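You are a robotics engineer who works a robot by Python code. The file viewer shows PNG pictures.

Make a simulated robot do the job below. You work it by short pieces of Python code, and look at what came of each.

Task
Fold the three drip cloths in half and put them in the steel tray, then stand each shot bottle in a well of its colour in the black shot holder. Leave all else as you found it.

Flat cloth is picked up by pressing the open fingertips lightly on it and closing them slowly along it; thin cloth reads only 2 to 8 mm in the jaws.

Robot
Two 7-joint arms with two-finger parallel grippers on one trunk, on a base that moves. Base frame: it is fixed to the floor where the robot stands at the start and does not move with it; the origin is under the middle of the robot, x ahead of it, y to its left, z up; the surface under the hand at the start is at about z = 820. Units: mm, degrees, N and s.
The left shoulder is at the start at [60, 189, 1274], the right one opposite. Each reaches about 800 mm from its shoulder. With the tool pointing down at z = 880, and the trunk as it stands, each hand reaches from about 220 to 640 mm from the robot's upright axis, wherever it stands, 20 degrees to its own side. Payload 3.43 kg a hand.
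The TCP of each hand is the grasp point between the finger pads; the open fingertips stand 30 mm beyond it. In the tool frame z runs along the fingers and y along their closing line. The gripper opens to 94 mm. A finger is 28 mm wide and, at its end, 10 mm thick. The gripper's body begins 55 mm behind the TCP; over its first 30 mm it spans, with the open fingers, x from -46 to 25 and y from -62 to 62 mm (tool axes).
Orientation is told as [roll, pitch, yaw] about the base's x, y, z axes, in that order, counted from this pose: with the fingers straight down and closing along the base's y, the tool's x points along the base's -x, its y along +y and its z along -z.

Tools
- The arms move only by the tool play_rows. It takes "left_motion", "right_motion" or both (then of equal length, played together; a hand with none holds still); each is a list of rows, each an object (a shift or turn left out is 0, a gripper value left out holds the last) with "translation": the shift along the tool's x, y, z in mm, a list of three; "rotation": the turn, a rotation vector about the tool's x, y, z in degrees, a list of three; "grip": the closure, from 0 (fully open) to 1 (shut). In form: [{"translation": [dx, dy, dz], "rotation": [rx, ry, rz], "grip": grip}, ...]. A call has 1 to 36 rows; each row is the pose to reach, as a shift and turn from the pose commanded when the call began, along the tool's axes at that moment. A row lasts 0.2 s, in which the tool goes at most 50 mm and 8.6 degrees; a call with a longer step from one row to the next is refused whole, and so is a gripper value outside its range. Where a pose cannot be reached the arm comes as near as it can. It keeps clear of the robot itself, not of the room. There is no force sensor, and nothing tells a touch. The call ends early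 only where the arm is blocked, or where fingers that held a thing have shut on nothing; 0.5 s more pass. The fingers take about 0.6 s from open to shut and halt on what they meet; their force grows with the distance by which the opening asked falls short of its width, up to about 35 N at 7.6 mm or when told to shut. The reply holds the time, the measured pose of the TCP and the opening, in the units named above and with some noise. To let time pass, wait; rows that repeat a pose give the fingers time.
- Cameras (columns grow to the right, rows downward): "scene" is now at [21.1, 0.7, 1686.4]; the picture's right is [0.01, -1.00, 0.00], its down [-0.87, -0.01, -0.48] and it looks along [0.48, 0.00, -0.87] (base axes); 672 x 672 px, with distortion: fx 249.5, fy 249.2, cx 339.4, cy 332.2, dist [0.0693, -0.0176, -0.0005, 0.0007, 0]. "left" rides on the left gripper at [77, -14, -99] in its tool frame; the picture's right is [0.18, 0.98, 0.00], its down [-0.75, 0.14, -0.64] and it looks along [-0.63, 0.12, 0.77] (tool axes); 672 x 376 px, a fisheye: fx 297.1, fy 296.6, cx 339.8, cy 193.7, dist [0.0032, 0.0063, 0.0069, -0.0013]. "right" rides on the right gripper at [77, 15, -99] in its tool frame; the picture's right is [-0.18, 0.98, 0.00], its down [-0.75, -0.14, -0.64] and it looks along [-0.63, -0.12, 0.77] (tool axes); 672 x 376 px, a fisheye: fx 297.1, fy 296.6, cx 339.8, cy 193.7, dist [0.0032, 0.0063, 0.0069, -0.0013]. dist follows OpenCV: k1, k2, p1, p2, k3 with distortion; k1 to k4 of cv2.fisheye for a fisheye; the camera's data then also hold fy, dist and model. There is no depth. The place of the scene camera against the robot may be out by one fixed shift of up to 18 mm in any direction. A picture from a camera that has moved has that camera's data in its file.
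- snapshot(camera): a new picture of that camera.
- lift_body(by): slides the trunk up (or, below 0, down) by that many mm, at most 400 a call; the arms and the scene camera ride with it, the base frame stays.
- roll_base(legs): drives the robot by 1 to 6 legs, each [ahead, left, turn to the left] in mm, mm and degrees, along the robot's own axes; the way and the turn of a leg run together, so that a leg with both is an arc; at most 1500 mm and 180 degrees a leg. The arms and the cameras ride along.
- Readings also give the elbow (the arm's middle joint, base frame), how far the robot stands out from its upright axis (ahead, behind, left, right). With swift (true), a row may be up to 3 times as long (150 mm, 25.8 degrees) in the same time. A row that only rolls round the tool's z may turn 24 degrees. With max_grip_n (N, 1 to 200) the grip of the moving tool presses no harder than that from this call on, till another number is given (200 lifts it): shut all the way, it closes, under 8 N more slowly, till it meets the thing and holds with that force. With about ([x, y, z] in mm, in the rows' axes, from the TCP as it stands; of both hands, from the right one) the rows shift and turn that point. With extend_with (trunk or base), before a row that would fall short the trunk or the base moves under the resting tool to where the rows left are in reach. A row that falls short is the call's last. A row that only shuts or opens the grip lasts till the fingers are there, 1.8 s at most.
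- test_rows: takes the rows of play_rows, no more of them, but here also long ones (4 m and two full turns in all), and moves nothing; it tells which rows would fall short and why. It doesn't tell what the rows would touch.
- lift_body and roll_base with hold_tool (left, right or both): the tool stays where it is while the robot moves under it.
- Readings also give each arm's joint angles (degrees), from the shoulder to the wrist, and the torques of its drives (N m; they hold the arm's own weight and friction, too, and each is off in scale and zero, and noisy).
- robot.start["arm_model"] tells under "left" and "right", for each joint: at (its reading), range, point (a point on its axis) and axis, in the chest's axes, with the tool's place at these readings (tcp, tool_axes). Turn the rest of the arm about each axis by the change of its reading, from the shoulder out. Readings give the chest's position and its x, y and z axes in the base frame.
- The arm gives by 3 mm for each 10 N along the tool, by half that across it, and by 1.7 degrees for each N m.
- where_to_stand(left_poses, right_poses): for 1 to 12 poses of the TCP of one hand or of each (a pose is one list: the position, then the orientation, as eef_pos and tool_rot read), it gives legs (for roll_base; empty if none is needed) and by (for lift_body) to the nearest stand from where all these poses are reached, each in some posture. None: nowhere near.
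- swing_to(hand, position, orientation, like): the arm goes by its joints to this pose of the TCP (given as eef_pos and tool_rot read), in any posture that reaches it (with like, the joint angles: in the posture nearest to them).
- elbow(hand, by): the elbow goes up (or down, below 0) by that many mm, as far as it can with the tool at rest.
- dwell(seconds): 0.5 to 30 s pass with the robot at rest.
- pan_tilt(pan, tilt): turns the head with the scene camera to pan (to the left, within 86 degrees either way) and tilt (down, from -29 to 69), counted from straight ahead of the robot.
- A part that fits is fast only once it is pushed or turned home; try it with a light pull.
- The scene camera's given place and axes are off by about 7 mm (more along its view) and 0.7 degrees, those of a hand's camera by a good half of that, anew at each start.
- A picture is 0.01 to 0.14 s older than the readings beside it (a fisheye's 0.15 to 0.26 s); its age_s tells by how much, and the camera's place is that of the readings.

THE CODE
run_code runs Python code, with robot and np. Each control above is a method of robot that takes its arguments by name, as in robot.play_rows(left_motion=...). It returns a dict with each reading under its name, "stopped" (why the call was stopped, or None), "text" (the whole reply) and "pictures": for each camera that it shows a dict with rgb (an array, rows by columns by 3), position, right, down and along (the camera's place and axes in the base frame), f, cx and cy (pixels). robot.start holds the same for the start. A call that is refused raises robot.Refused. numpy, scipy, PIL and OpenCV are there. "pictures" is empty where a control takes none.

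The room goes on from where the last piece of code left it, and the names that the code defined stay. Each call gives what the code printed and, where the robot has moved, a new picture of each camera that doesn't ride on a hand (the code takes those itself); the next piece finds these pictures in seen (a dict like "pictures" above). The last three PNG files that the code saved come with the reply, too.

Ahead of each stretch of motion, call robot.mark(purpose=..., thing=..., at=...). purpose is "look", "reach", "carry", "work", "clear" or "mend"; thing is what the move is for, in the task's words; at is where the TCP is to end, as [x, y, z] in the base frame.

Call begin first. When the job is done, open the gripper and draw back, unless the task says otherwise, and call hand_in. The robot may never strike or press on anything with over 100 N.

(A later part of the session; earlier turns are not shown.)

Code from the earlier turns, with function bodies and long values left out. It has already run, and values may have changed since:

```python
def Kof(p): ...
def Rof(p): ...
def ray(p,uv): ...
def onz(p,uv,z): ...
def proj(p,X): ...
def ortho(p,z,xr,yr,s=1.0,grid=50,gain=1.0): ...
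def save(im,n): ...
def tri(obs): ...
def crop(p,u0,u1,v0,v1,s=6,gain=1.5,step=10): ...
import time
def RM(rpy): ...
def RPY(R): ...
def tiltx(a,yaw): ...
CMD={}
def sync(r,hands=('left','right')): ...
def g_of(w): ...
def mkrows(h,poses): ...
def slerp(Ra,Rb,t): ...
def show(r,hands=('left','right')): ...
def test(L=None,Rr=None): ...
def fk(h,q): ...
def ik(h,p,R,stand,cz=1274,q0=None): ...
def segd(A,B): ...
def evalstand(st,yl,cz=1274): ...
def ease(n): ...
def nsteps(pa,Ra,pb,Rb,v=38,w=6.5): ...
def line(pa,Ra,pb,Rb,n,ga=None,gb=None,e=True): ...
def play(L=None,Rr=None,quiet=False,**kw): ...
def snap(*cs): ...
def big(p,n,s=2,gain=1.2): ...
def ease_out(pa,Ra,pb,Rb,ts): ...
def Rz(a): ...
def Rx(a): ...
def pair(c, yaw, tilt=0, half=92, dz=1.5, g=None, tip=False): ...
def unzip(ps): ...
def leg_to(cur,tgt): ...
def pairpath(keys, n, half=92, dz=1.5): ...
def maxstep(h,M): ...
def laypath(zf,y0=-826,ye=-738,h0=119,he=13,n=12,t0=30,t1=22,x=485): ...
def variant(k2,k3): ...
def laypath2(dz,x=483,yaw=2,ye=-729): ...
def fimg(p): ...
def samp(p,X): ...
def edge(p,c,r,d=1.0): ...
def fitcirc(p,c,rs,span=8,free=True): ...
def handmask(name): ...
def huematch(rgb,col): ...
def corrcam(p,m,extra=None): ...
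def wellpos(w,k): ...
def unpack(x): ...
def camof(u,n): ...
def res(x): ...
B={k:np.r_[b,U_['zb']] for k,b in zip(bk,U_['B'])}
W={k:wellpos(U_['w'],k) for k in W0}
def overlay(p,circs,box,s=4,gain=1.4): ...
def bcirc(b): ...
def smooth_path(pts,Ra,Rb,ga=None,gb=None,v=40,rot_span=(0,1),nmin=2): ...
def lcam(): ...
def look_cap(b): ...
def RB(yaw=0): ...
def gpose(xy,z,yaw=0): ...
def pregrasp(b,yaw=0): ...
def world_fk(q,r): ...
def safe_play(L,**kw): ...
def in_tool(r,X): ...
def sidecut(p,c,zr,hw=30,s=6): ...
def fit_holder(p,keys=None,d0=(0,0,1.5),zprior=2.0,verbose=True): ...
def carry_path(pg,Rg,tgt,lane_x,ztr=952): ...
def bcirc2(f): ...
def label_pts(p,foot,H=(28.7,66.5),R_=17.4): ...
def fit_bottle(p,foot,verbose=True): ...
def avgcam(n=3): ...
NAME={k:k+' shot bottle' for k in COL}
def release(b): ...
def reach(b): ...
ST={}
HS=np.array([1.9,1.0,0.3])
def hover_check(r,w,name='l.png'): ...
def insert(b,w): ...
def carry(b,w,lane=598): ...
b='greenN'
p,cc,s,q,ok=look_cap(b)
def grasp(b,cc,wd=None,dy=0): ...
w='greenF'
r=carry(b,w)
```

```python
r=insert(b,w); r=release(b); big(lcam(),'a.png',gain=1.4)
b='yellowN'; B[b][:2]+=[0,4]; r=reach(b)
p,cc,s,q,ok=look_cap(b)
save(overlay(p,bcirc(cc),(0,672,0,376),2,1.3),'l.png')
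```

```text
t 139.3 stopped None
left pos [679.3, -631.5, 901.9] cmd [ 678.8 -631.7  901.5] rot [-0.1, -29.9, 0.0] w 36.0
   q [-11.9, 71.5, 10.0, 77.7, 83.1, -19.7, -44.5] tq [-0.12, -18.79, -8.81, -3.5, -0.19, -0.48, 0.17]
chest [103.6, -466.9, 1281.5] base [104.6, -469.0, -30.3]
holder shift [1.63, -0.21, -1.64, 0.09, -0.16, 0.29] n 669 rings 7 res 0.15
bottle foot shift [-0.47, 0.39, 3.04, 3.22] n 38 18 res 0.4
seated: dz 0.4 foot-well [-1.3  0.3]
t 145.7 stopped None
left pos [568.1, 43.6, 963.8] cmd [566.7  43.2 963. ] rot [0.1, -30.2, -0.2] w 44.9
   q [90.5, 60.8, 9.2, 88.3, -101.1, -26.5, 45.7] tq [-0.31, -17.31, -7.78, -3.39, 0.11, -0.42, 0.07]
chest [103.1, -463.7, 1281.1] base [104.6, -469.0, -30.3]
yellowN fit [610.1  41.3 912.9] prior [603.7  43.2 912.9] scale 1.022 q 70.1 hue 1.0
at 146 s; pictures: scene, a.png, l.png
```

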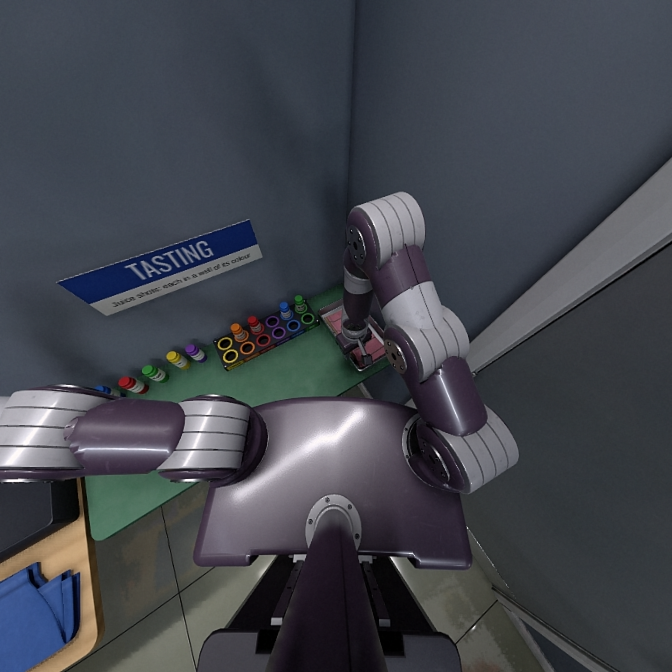

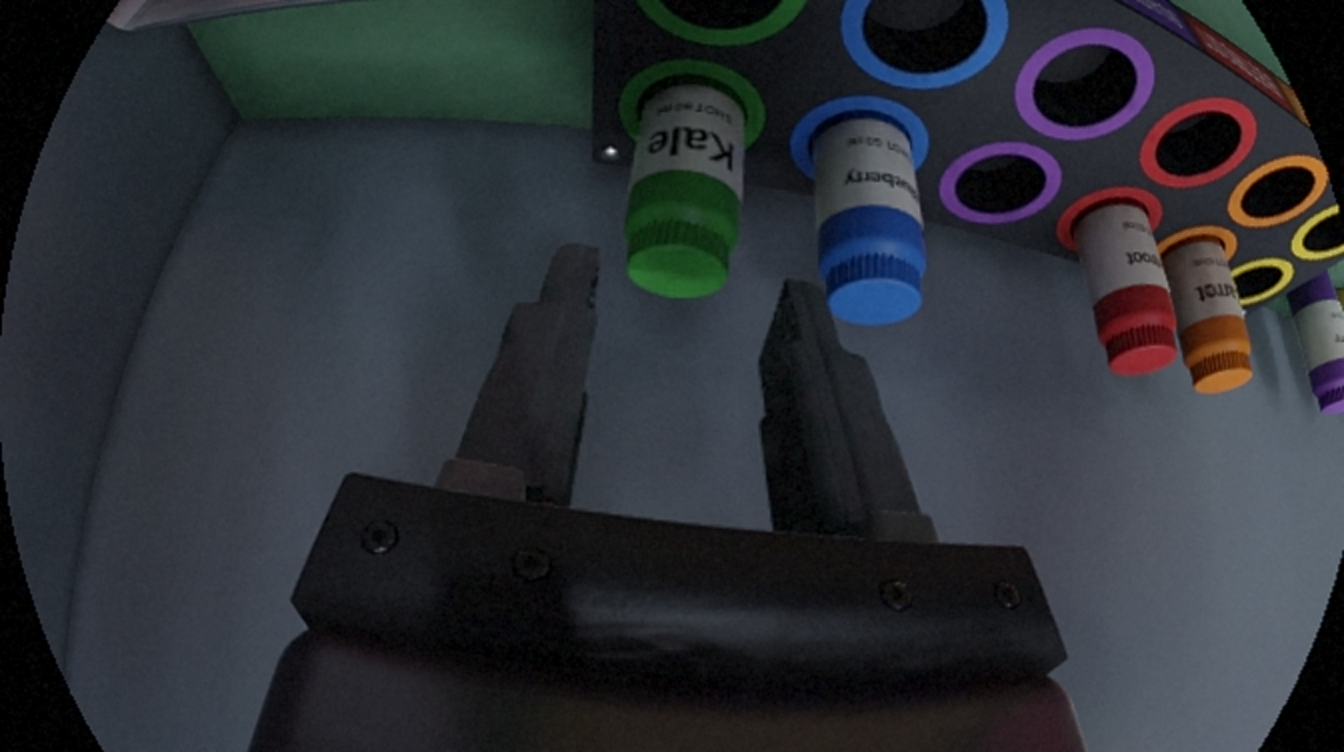

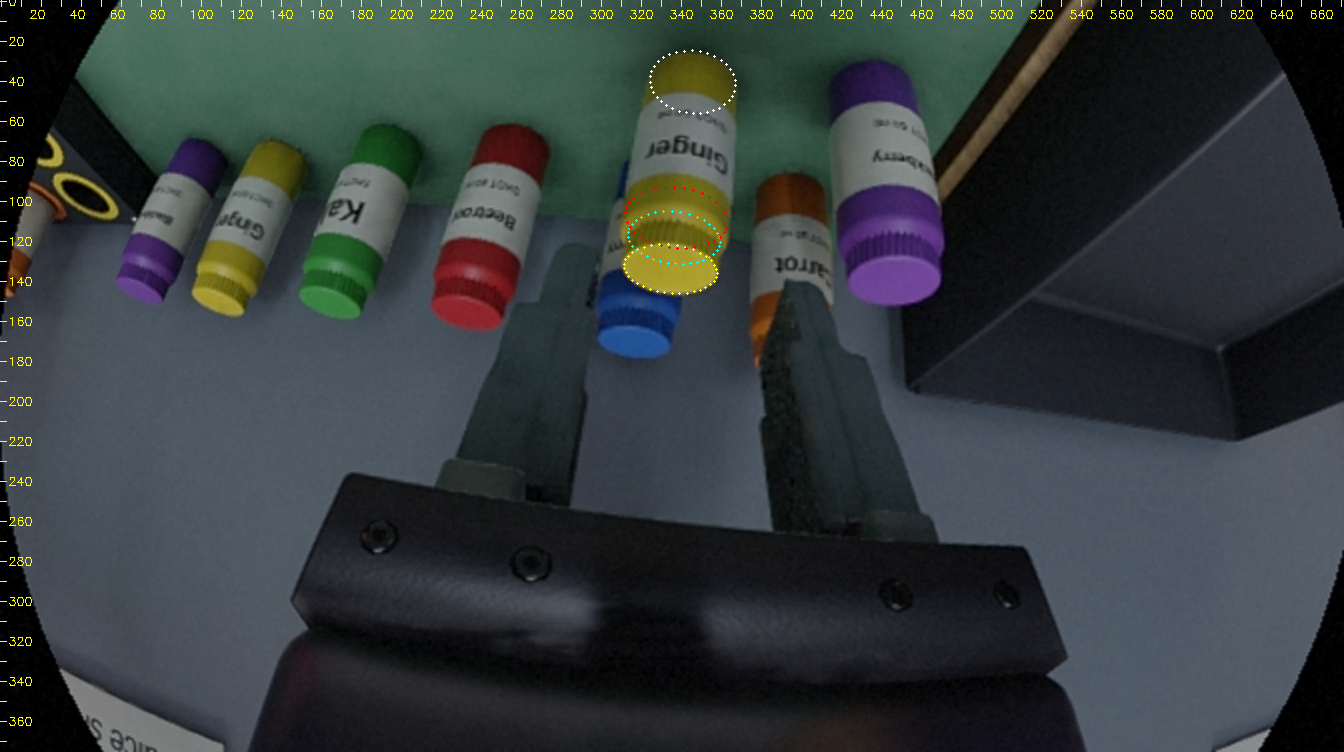

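```python
def capfix(p,cc,s,r):
    c2=p['position']+(cc-p['position'])/(1+0.8*(s-1)); c2[2]=cc[2]
    c2[:2]-=(np.array(r['left_eef_pos'])-CMD['left'][0])[:2]*0.8
    print('cap for the grip',c2); return c2
r=grasp(b,capfix(p,cc,s,r))
w='yellowF'; r=carry(b,w); hover_check(r,w)
```

```text
cap for the grip [606.2  40.8 912.9]
grip 35.4 [602.7, 41.1, 895.8] [601.2  40.8 895. ]
t 152.7 stopped None
left pos [672.1, -321.5, 937.8] cmd [ 671.6 -322.3  937.8] rot [-0.3, -30.1, 0.1] w 35.0
   q [32.5, 39.3, 45.9, 89.9, -3.1, -25.5, 1.0] tq [-0.05, -14.67, -7.18, -2.23, 0.02, -0.7, 0.16]
chest [103.9, -465.5, 1281.2] base [104.6, -469.0, -30.3]
holder shift [2.84, 1.1, -0.29, 0.12, -0.15, 0.38] n 424 rings 6 res 0.12
bottle foot shift [-2.53, 1.1, 0.13, -2.29] n 42 18 res 0.22
yellowF well [ 676.3 -322.6  853.2] axis [ 674.6 -320.7  864. ] err [ 1.7 -1.8] width 35.0
at 153 s; pictures: scene, l.png
```

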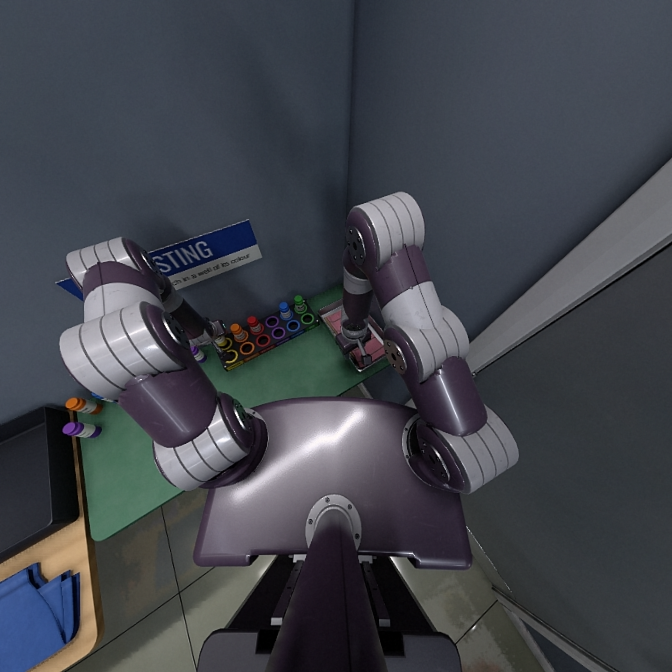

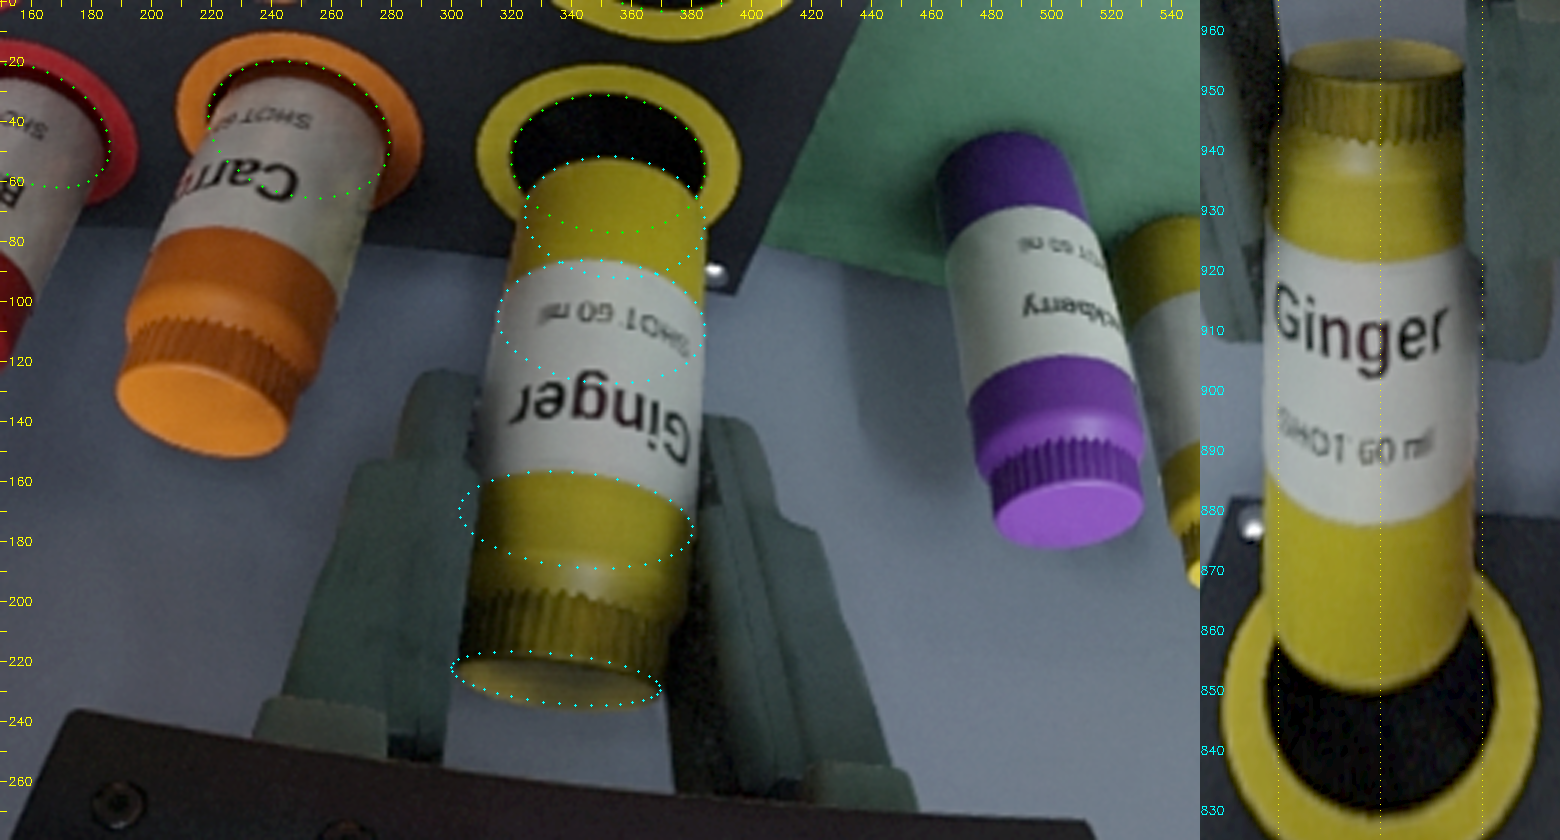

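```python
r=insert(b,w); r=release(b); big(lcam(),'a.png',gain=1.4)
b='purpleN'; B[b][:2]+=[1,3]; r=reach(b)
p,cc,s,q,ok=look_cap(b)
save(overlay(p,bcirc(cc),(0,672,0,376),2,1.3),'l.png')
```

```text
t 154.2 stopped None
left pos [673.9, -323.9, 902.3] cmd [ 673.3 -324.1  902.1] rot [0.2, -30.2, -0.2] w 34.0
   q [31.9, 46.4, 46.3, 84.4, -1.5, -27.4, -0.2] tq [-0.56, -14.68, -6.32, -2.34, -0.01, -0.8, 0.1]
chest [103.9, -465.5, 1281.2] base [104.6, -469.0, -30.3]
holder shift [2.85, 0.96, -0.59, 0.08, -0.19, 0.29] n 579 rings 8 res 0.14
bottle foot shift [-3.7, -0.51, 2.66, -0.09] n 42 16 res 0.22
seated: dz 0.2 foot-well [-3.6 -0.6]
t 159.1 stopped None
left pos [552.3, 110.4, 962.8] cmd [551.3 110.6 963. ] rot [0.2, -30.3, -0.2] w 44.9
   q [96.1, 70.6, 0.7, 76.7, -121.1, -32.5, 63.0] tq [-0.81, -19.31, -8.3, -3.52, 0.26, -0.18, 0.12]
chest [103.1, -463.4, 1281.3] base [104.6, -469.0, -30.3]
purpleN fit [591.9 109.6 912.9] prior [588.3 110.6 912.9] scale 1.007 q 39.9 hue 1.0
at 159 s; pictures: scene, a.png, l.png
```

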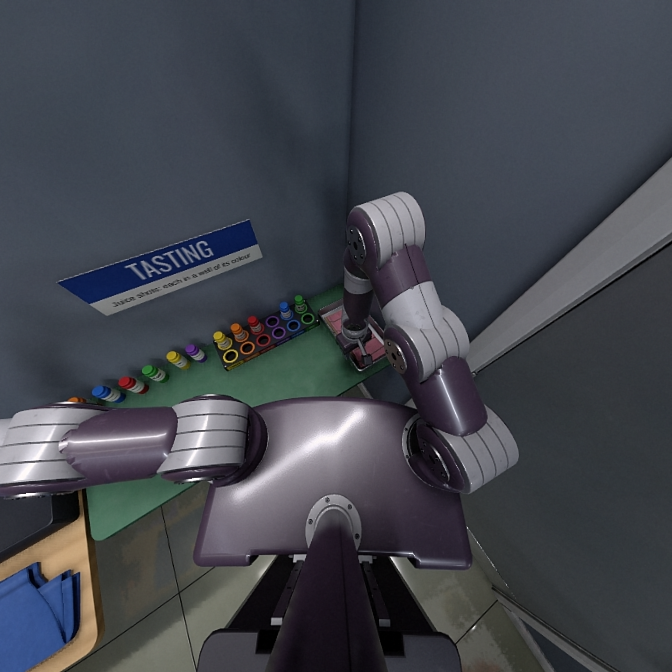

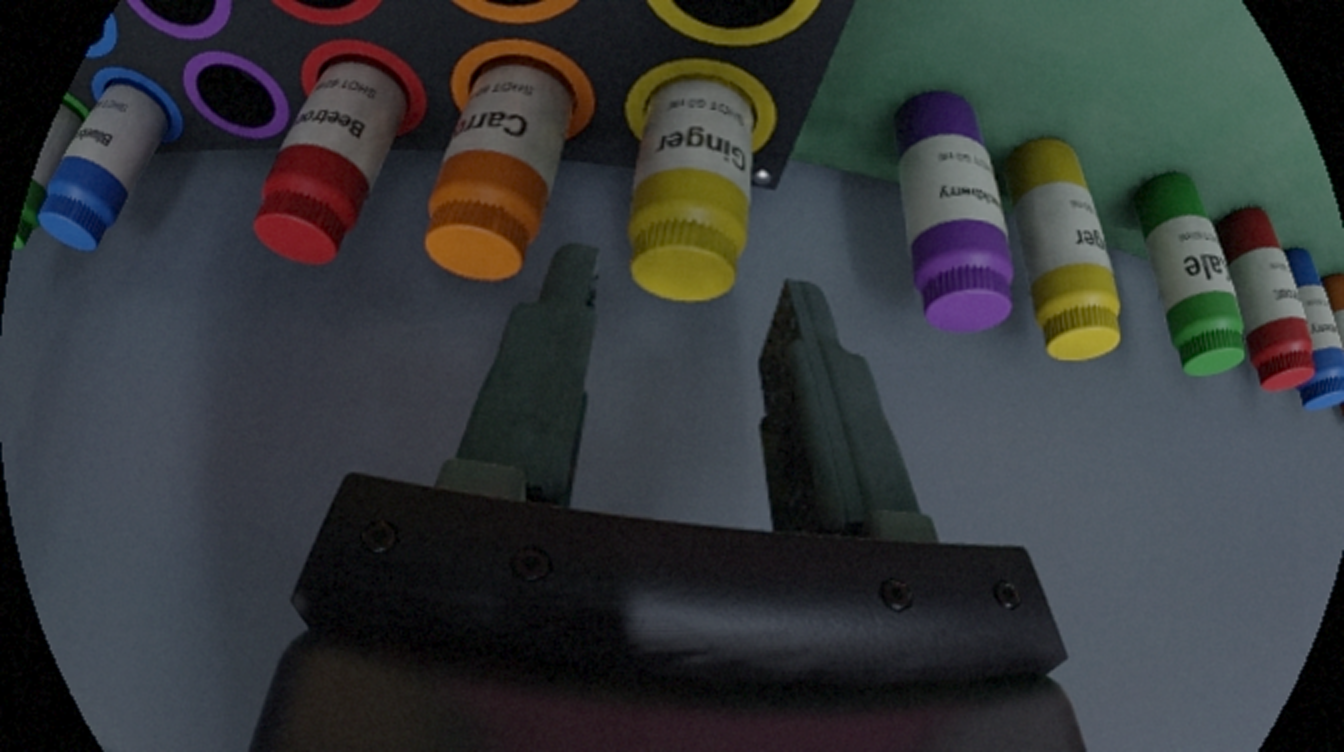

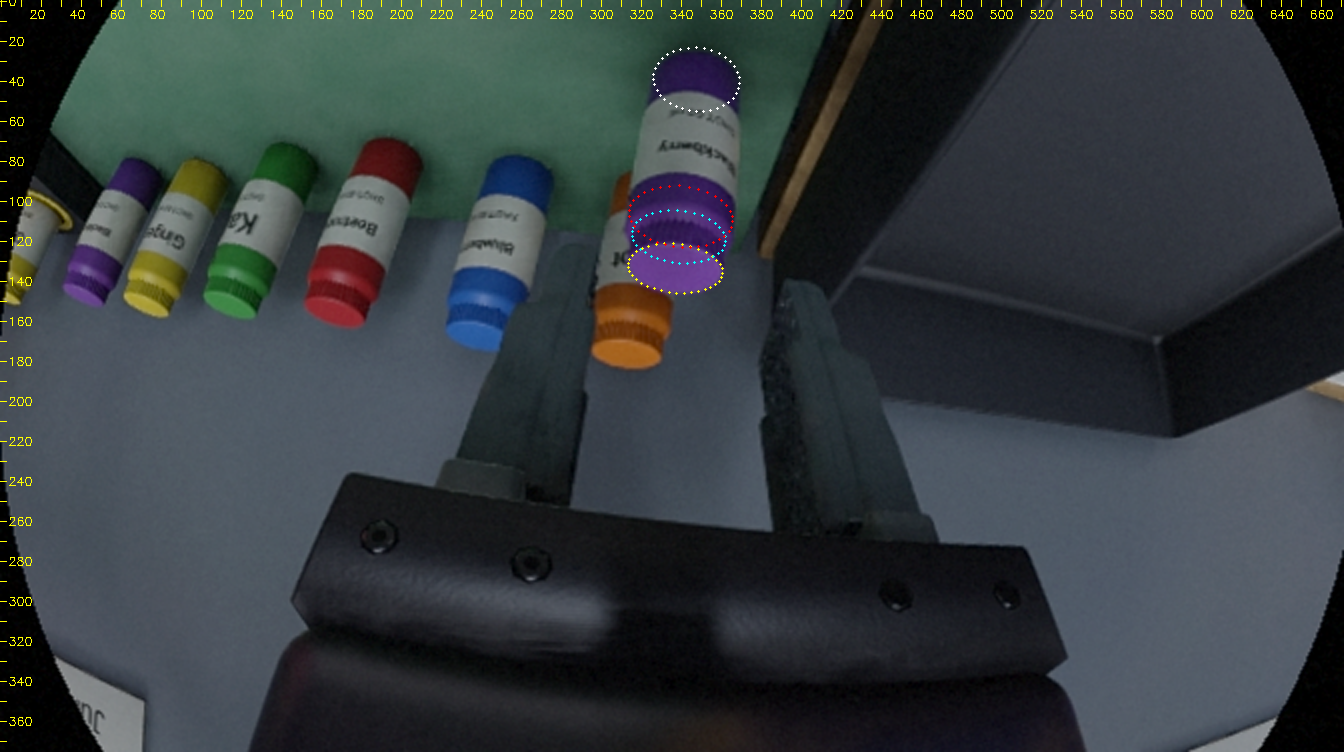

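```python
def carry(b,w,lane=598):
    tgt=np.r_[(W[w]+HS)[:2],864]+ST['off']+[0.8,0,0]
    L=carry_path(*CMD['left'],tgt,lane)
    robot.mark(purpose='carry',thing=NAME[b[:-1]],at=[float(v) for v in tgt])
    return safe_play(L)
r=grasp(b,capfix(p,cc,s,r))
w='purpleF'; r=carry(b,w,lane=592); hover_check(r,w)
```

```text
cap for the grip [590.3 109.7 912.9]
grip 35.0 [587.3, 109.8, 895.2] [585.3 109.7 895. ]
t 166.7 stopped None
left pos [676.2, -508.7, 937.7] cmd [ 675.8 -508.4  937.2] rot [0.1, -29.9, -0.2] w 35.0
   q [1.9, 49.2, 31.9, 88.0, 41.6, -21.1, -14.6] tq [-0.37, -16.04, -7.69, -2.71, -0.19, -0.76, 0.16]
chest [103.8, -466.3, 1281.5] base [104.6, -469.0, -30.3]
holder shift [1.87, 0.57, -0.4, 0.06, -0.17, 0.23] n 709 rings 9 res 0.16
bottle foot shift [-2.94, 0.37, 2.62, -0.11] n 41 18 res 0.18
purpleF well [ 680.  -508.8  853.1] axis [ 678.6 -508.3  864.5] err [ 1.3 -0.5] width 35.0
at 167 s; pictures: scene, l.png
```

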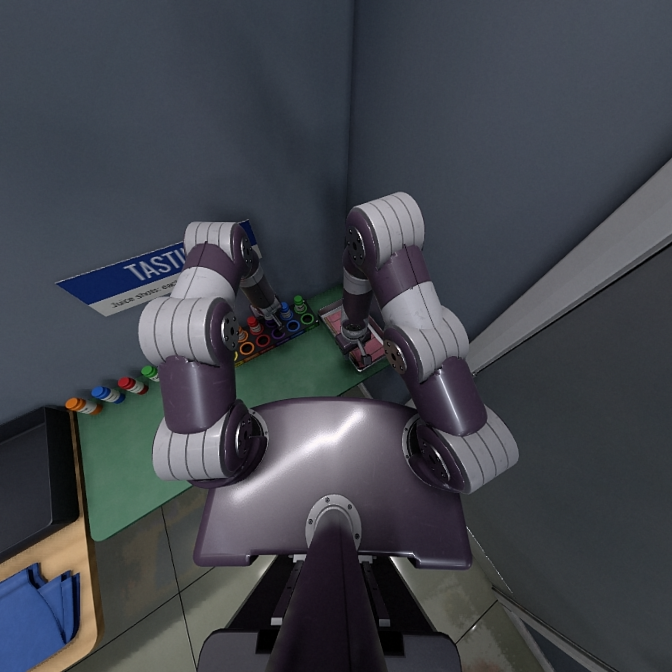

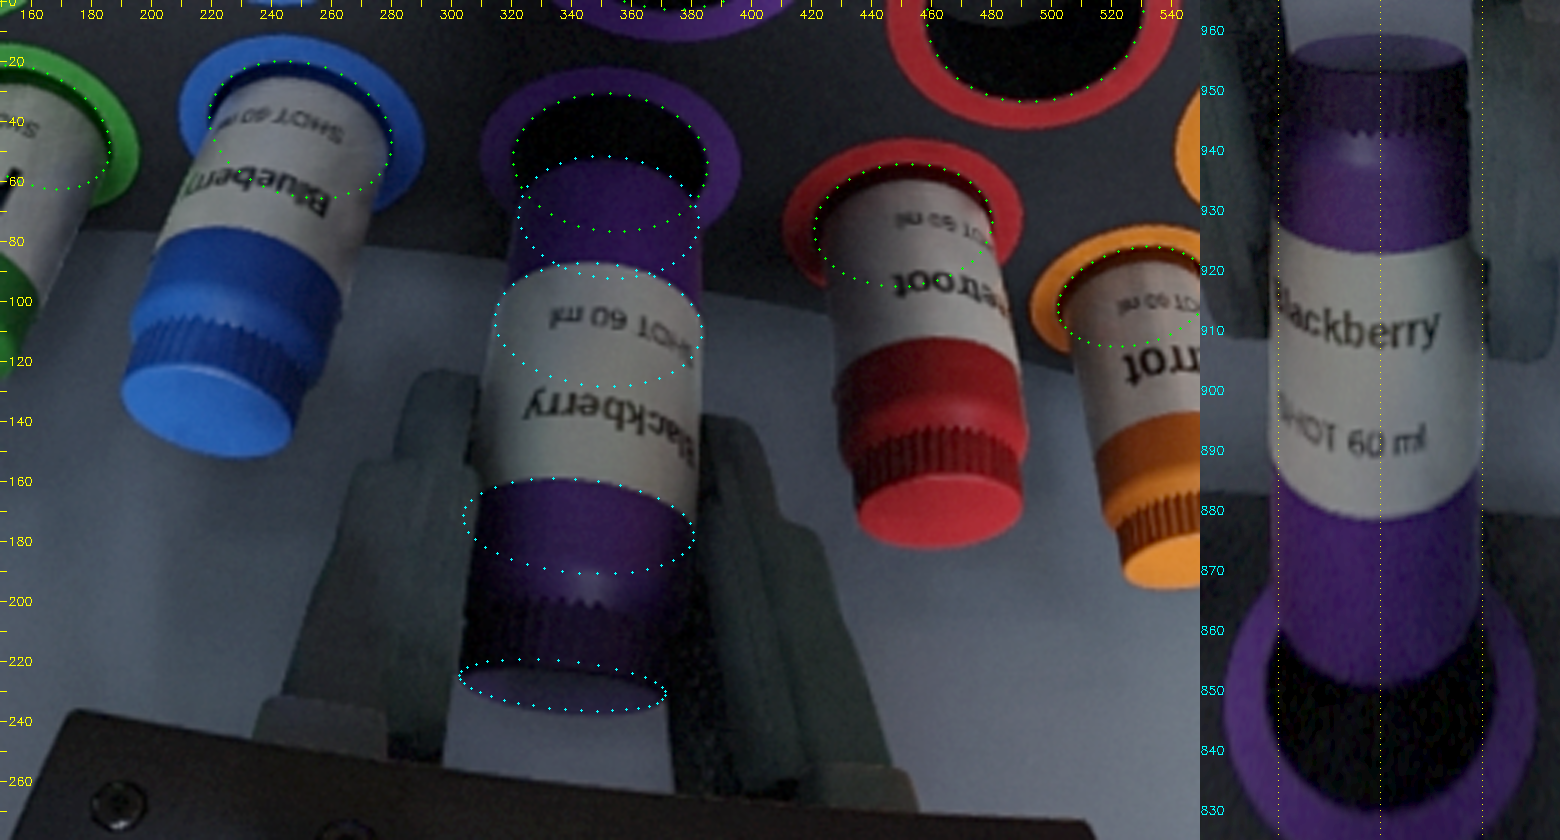

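```python
ST['err']=ST['err']+[-1.3,0]
r=insert(b,w); r=release(b); big(lcam(),'a.png',gain=1.4)
b='greenF'; B[b][:2]+=[1,2]; r=reach(b)
p,cc,s,q,ok=look_cap(b)
save(overlay(p,bcirc(cc),(0,672,0,376),2,1.3),'l.png')
```

```text
t 168.0 stopped None
left pos [676.0, -509.0, 901.4] cmd [ 675.8 -508.8  901.4] rot [0.1, -29.9, -0.1] w 35.0
   q [1.8, 55.3, 33.1, 82.4, 39.0, -22.4, -11.7] tq [-0.29, -16.63, -7.63, -2.19, -0.09, -0.81, 0.11]
chest [103.8, -466.3, 1281.5] base [104.6, -469.0, -30.3]
holder shift [1.83, -0.22, -3.96, 0.07, -0.13, 0.35] n 873 rings 11 res 0.15
bottle foot shift [-0.01, 0.19, 2.09, -0.1] n 39 18 res 0.15
seated: dz 0.0 foot-well [-1.9  1.2]
t 172.1 stopped None
left pos [626.2, -97.3, 963.2] cmd [625.8 -98.  963. ] rot [0.0, -30.2, -0.3] w 45.2
   q [71.0, 45.6, 29.1, 94.6, -56.9, -23.1, 17.8] tq [-0.71, -15.49, -7.51, -2.91, 0.02, -0.53, 0.13]
chest [103.1, -464.2, 1281.5] base [104.6, -469.0, -30.3]
greenF fit [664.6 -96.7 912.9] prior [662.8 -98.  912.9] scale 1.001 q 30.1 hue 1.0
at 172 s; pictures: scene, a.png, l.png
```

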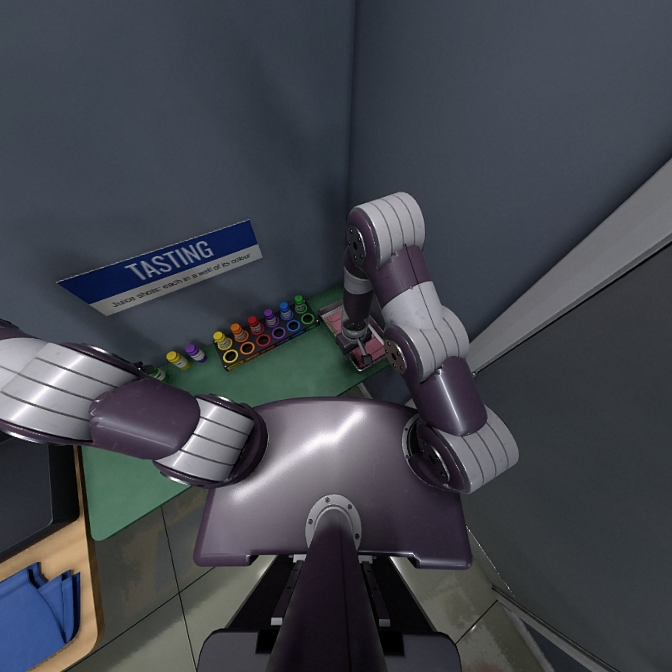

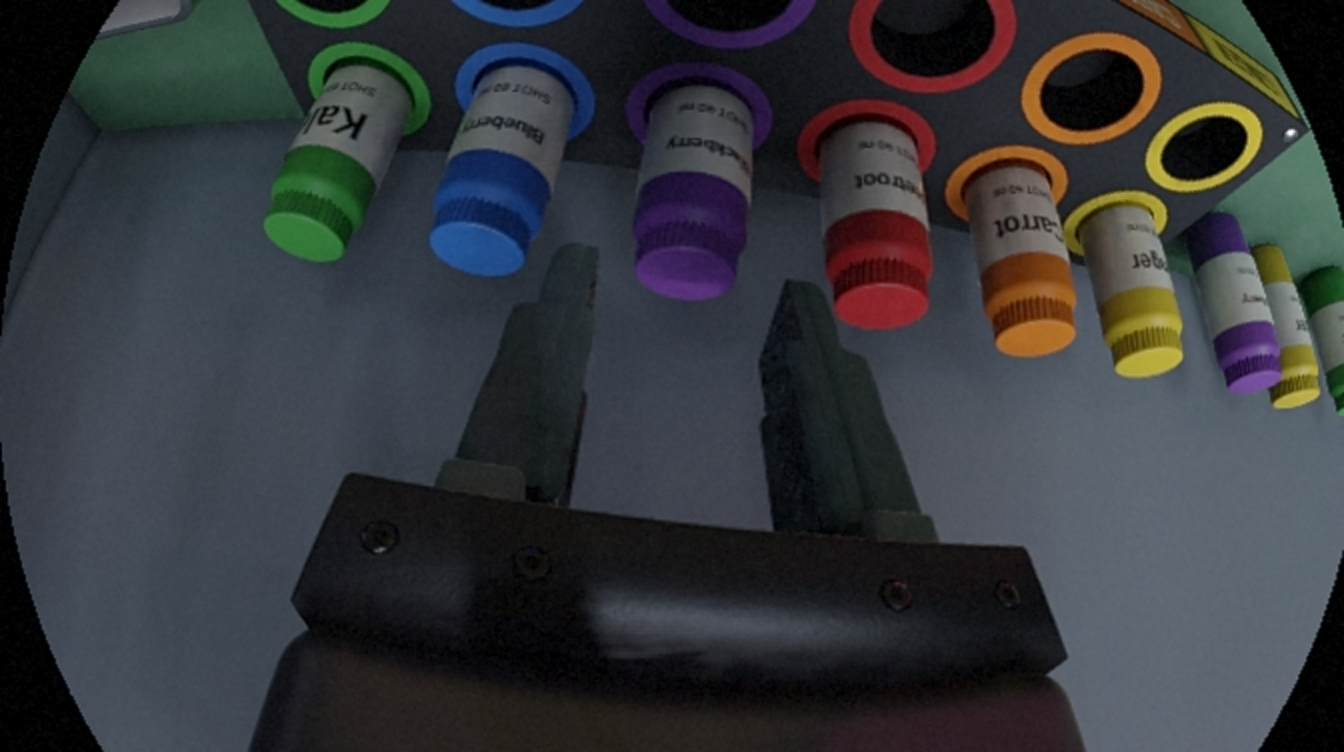

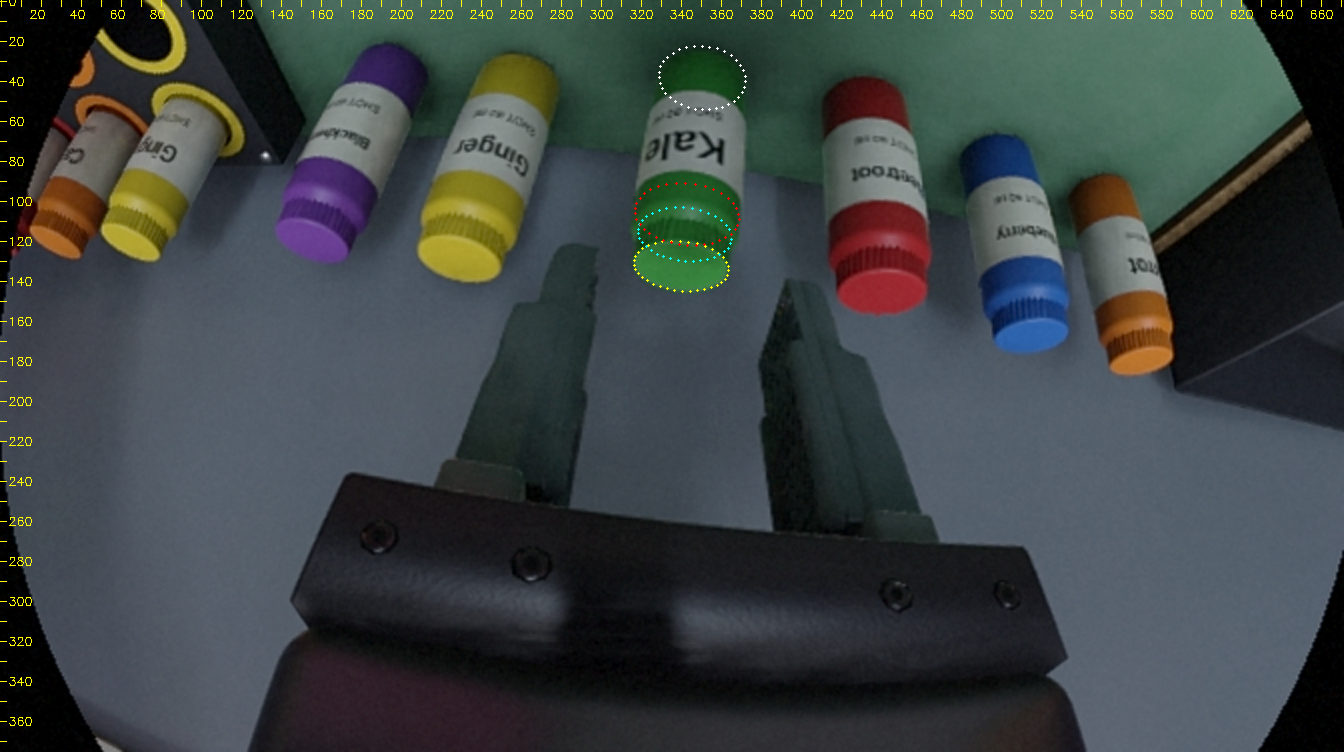

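```python
def carry2(b,w,lane=600):
    pg,Rg=CMD['left']
    tgt=np.r_[(W[w]+HS)[:2],864]+ST['off']+[0.3,0,0]
    pts=[pg,pg+[-2,0,24],(pg[0]-32,pg[1]-3,946),(lane+3,pg[1]-38,952)]
    if pg[1]-tgt[1]>150: pts+=[(lane+3,(pg[1]+tgt[1])/2,953)]
    pts+=[((lane+tgt[0])/2+3,tgt[1]+28,950),tgt]
    L=smooth_path(pts,Rg,Rg,v=44)
    Q=np.array([l[0] for l in L]); Q=np.vstack([pg,Q]); Qd=np.vstack([Q[i]+(Q[i+1]-Q[i])*np.linspace(0,1,6)[:,None] for i in range(len(Q)-1)])
    others=[B[k][:2] for k in LEFTOVER if k!=b]+[W[k][:2] for k in FILLED]
    dm=min(np.linalg.norm(Qd[:,:2]+[5,0]-o,axis=1).min() for o in others); print('least centre distance',round(dm,1))
    if dm<43: raise RuntimeError('too near')
    robot.mark(purpose='carry',thing=NAME[b[:-1]],at=[float(v) for v in tgt])
    r=safe_play(L); time.sleep(0.5); return r
LEFTOVER=[k for k in B if k[-1]=='F']; FILLED=[k for k in W if k[-1]=='F']
r=grasp(b,capfix(p,cc,s,r))
w='greenN'; r=carry2(b,w); hover_check(r,w)
```

```text
cap for the grip [664.1 -97.2 912.9]
grip 36.7 [660.2, -97.3, 895.5] [659.1 -97.2 895. ]
least centre distance 55.5
t 178.9 stopped None
left pos [621.4, -633.9, 938.6] cmd [ 620.7 -633.6  937.5] rot [0.2, -30.1, -0.3] w 36.4
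   q [-17.8, 58.0, 18.6, 88.0, 76.0, -22.7, -31.1] tq [-0.35, -16.44, -8.28, -2.76, -0.12, -0.7, 0.04]
chest [103.6, -467.2, 1281.5] base [104.6, -469.0, -30.3]
holder shift [2.17, 0.25, 2.34, 0.17, -0.2, 0.27] n 616 rings 6 res 0.17
bottle foot shift [-1.12, -1.3, 0.37, 3.18] n 39 18 res 0.22
greenN well [ 625.6 -634.4  855.9] axis [ 625.3 -634.7  865.1] err [0.3 0.3] width 36.4
at 179 s; pictures: scene, l.png
```

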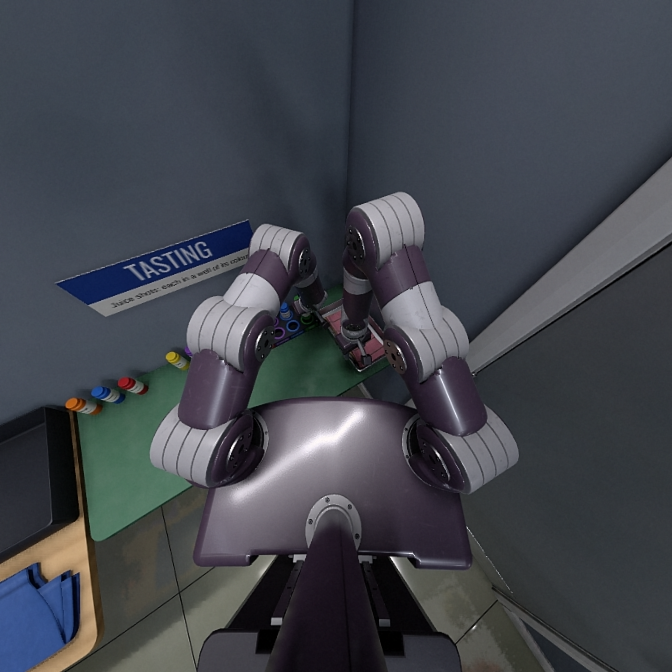

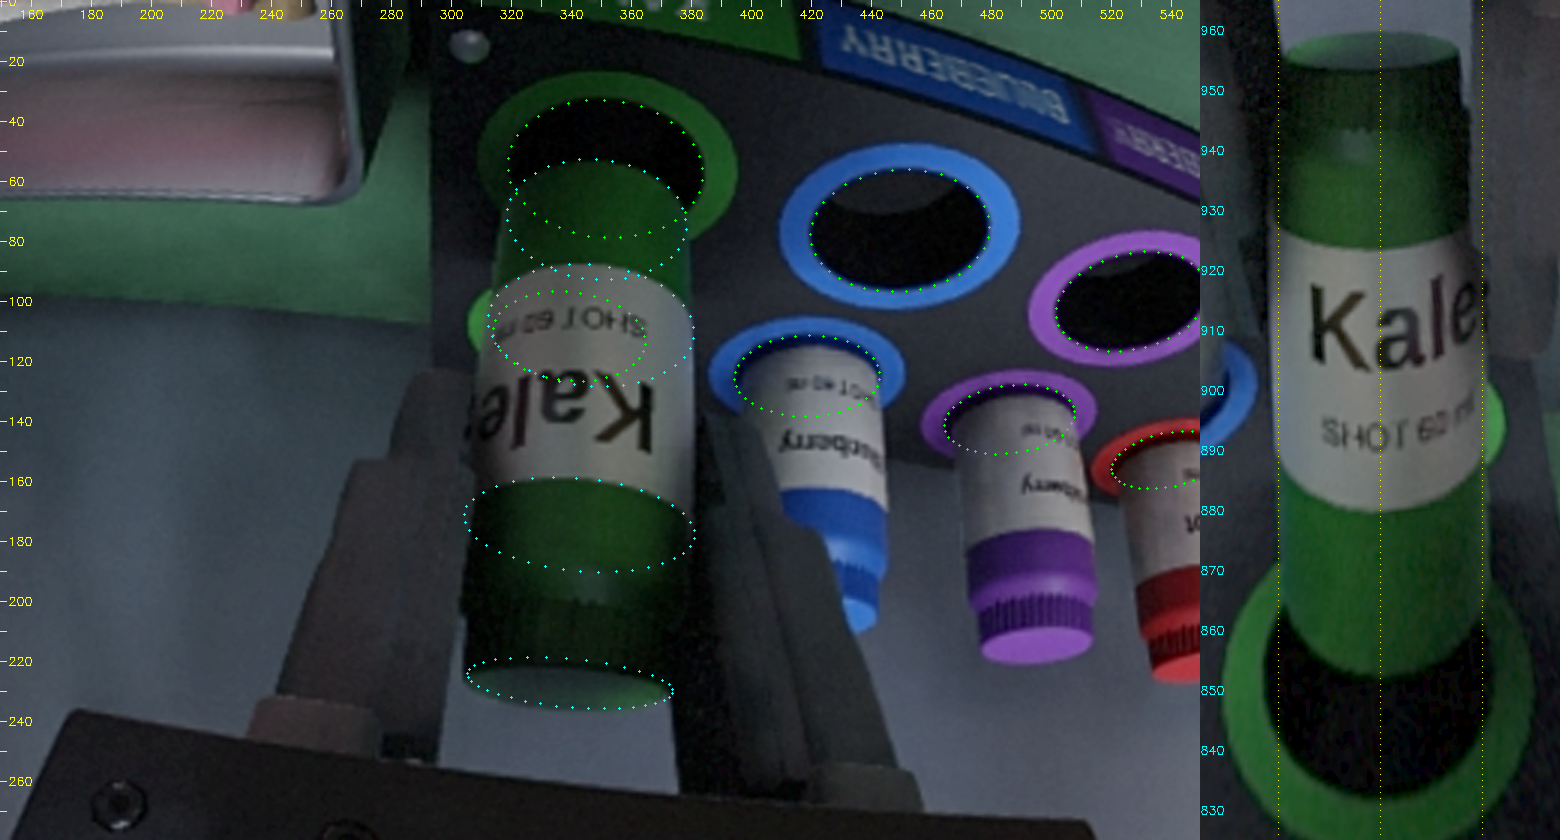

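```python
p=avgcam(3); print('cam in tool',in_tool(r,p['position']), 'age',p['age_s'])
d,_,_=fit_holder(p,d0=HS); print(fit_bottle(p,np.array(r['left_eef_pos'])-ST['off']), W[w]+d)
def insert(b,w,bias=-0.8):
    p0,Rg=CMD['left']; err=ST['err']+[bias,0]
    if np.linalg.norm(err)>6 or ST['n']<150 or ST['rs']>0.4 or np.abs(ST['x'][2:]).max()>7: raise RuntimeError('check fit')
    pe=p0+np.r_[err,829.2+np.clip(ST['d'][2],-0.5,1.0)-864.6]
    robot.mark(purpose='carry',thing=NAME[b[:-1]],at=[float(v) for v in pe])
    L=[(np.r_[pe[:2],p0[2]+(pe[2]-p0[2])*t],Rg,None) for t in (0.1,0.33,0.62,0.87,1)]
    r=safe_play(L); time.sleep(0.4)
    dz=r['left_eef_pos'][2]-pe[2]
    p=lcam(); d,_,_=fit_holder(p,d0=ST['d']); ft,x_=fit_bottle(p,np.array(r['left_eef_pos'])-ST['off']+np.r_[ST['x'][:2],0])
    print('seated: dz',round(dz,1),'foot-well',ft[:2]-(W[w]+d)[:2])
    ST['Pin']=p
    if dz>2.5 or np.linalg.norm(ft[:2]-(W[w]+d)[:2])>5:
        big(p,'a.png',gain=1.5); raise RuntimeError('not seated?')
    if b in LEFTOVER: LEFTOVER.remove(b)
    FILLED.append(w)
    return r
r=insert(b,w); r=release(b); big(lcam(),'a.png',gain=1.4)
b='blueF'; B[b][:2]+=[2,3]; r=reach(b); time.sleep(0.4)
p,cc,s,q,ok=look_cap(b)
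save(overlay(p,bcirc(cc),(0,672,0,376),2,1.3),'l.png')
```

```text
cam in tool [ 78.9 -14.2 -99.9] age 0.203
holder shift [2.17, 0.25, 2.34, 0.16, -0.2, 0.27] n 617 rings 6 res 0.16
bottle foot shift [-1.12, -1.32, 0.39, 3.19] n 39 18 res 0.2
(array([ 625.3, -635.2,  865.1]), array([-1.1, -1.3,  0.4,  3.2])) [ 625.6 -634.4  855.9]
t 180.4 stopped None
left pos [620.0, -632.6, 903.6] cmd [ 620.2 -633.3  903.1] rot [0.1, -30.4, -0.1] w 36.0
   q [-18.0, 62.9, 21.0, 82.5, 71.6, -23.6, -26.1] tq [-0.34, -17.43, -8.04, -2.84, -0.08, -0.63, 0.08]
chest [103.5, -467.2, 1281.5] base [104.6, -469.0, -30.3]
holder shift [1.22, 0.07, -0.18, 0.16, -0.18, 0.27] n 569 rings 5 res 0.16
bottle foot shift [-1.1, 0.29, 1.66, 1.92] n 36 18 res 0.31
seated: dz 0.5 foot-well [-1.9  1. ]
t 186.4 stopped None
left pos [627.6, 35.2, 963.3] cmd [626.6  34.1 963. ] rot [0.0, -30.4, -0.2] w 44.9
   q [83.6, 66.1, 3.6, 83.9, -105.4, -24.9, 57.6] tq [0.03, -18.61, -8.84, -4.17, 0.31, -0.28, 0.08]
chest [103.5, -463.8, 1281.6] base [104.6, -469.0, -30.3]
blueF fit [667.   35.7 912.9] prior [663.6  34.1 912.9] scale 1.005 q 34.5 hue 1.0
at 186 s; pictures: scene, a.png, l.png
```

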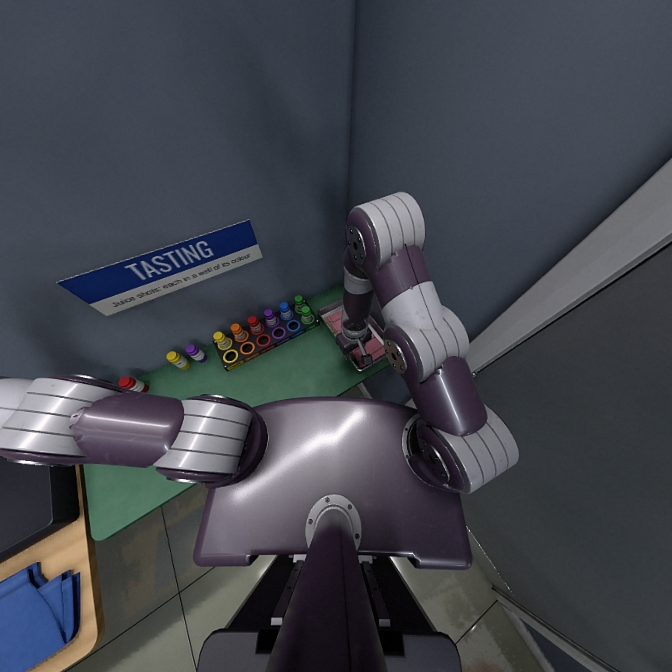

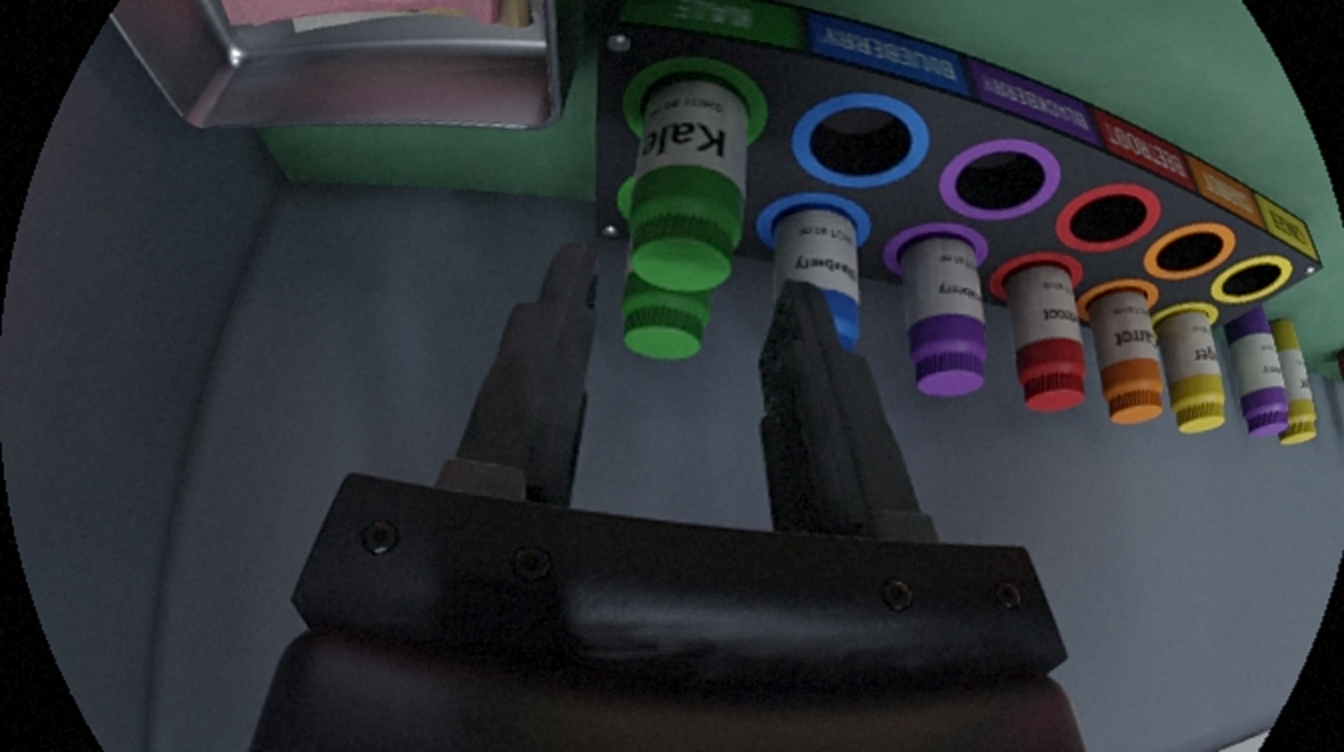

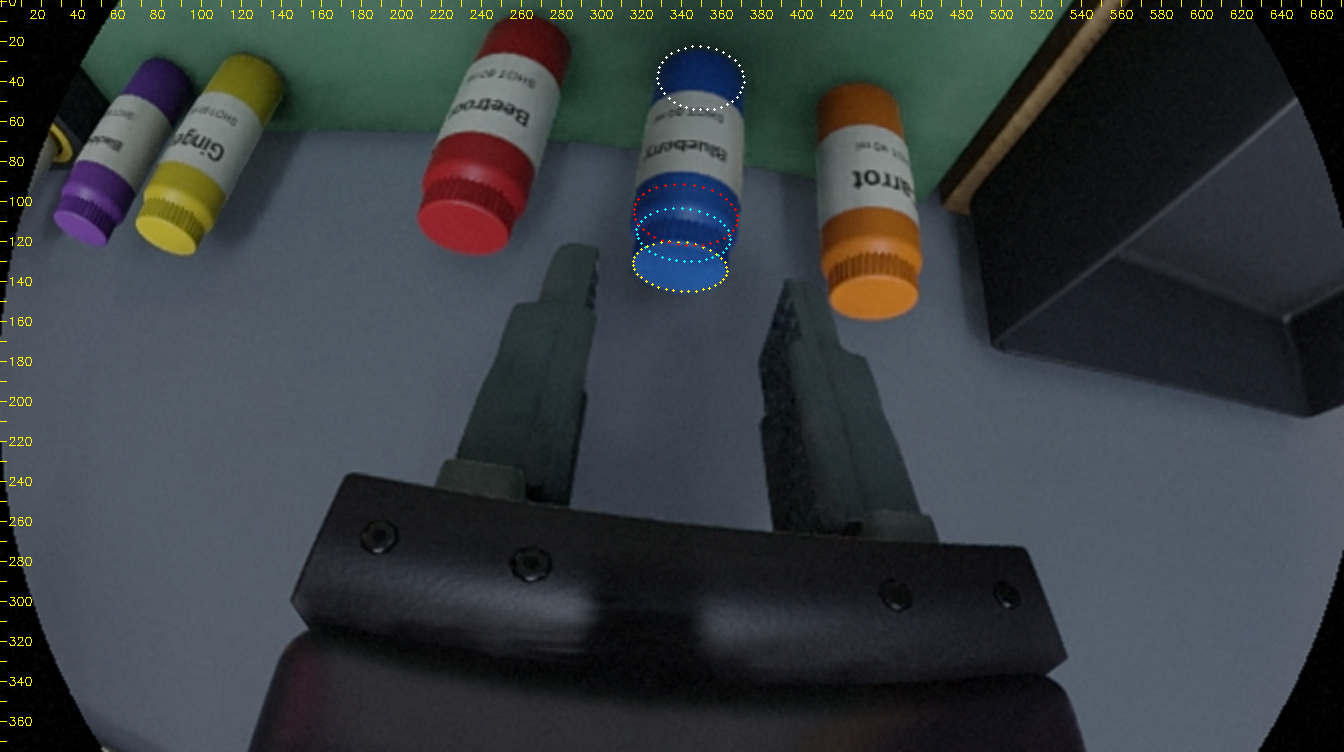

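```python
def carry2(b,w,lane=600):
    pg,Rg=CMD['left']
    tgt=np.r_[(W[w]+HS)[:2],864]+ST['off']+[-0.3,0,0]
    pts=[pg,pg+[-2,0,24],(pg[0]-32,pg[1]-3,946),(lane+3,pg[1]-38,952)]
    if pg[1]-tgt[1]>150: pts+=[(lane+3,(pg[1]+tgt[1])/2,953)]
    pts+=[((lane+tgt[0])/2+3,tgt[1]+28,951),tgt+[0,0.5,3]]
    L=smooth_path(pts,Rg,Rg,v=44)+[(tgt,Rg,None)]
    Q=np.array([l[0] for l in L]); Q=np.vstack([pg,Q]); Qd=np.vstack([Q[i]+(Q[i+1]-Q[i])*np.linspace(0,1,6)[:,None] for i in range(len(Q)-1)])
    others=[B[k][:2] for k in LEFTOVER if k!=b]+[W[k][:2] for k in FILLED]
    dm=min(np.linalg.norm(Qd[:,:2]+[5,0]-o,axis=1).min() for o in others); print('least centre distance',round(dm,1))
    if dm<43: raise RuntimeError('too near')
    robot.mark(purpose='carry',thing=NAME[b[:-1]],at=[float(v) for v in tgt])
    return safe_play(L)
r=grasp(b,capfix(p,cc,s,r))
w='blueN'; r=carry2(b,w,lane=596); hover_check(r,w)
```

```text
cap for the grip [665.6  34.8 912.9]
grip 35.4 [662.1, 35.1, 895.7] [660.6  34.8 895. ]
least centre distance 52.1
t 194.2 stopped None
left pos [619.2, -571.5, 938.3] cmd [ 618.5 -571.7  937.7] rot [0.0, -30.2, 0.0] w 34.7
   q [-11.5, 49.2, 30.8, 91.6, 53.8, -24.6, -13.5] tq [-0.01, -15.4, -7.26, -3.03, -0.2, -0.58, 0.17]
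chest [103.5, -466.5, 1281.7] base [104.6, -469.0, -30.3]
holder shift [1.86, 1.38, -0.31, 0.17, -0.21, 0.23] n 750 rings 9 res 0.17
bottle foot shift [-2.25, 1.81, -1.08, -3.03] n 42 17 res 0.22
blueN well [ 623.8 -571.4  853.2] axis [ 621.8 -570.1  864.6] err [ 2.  -1.2] width 34.7
at 194 s; pictures: scene, l.png
```

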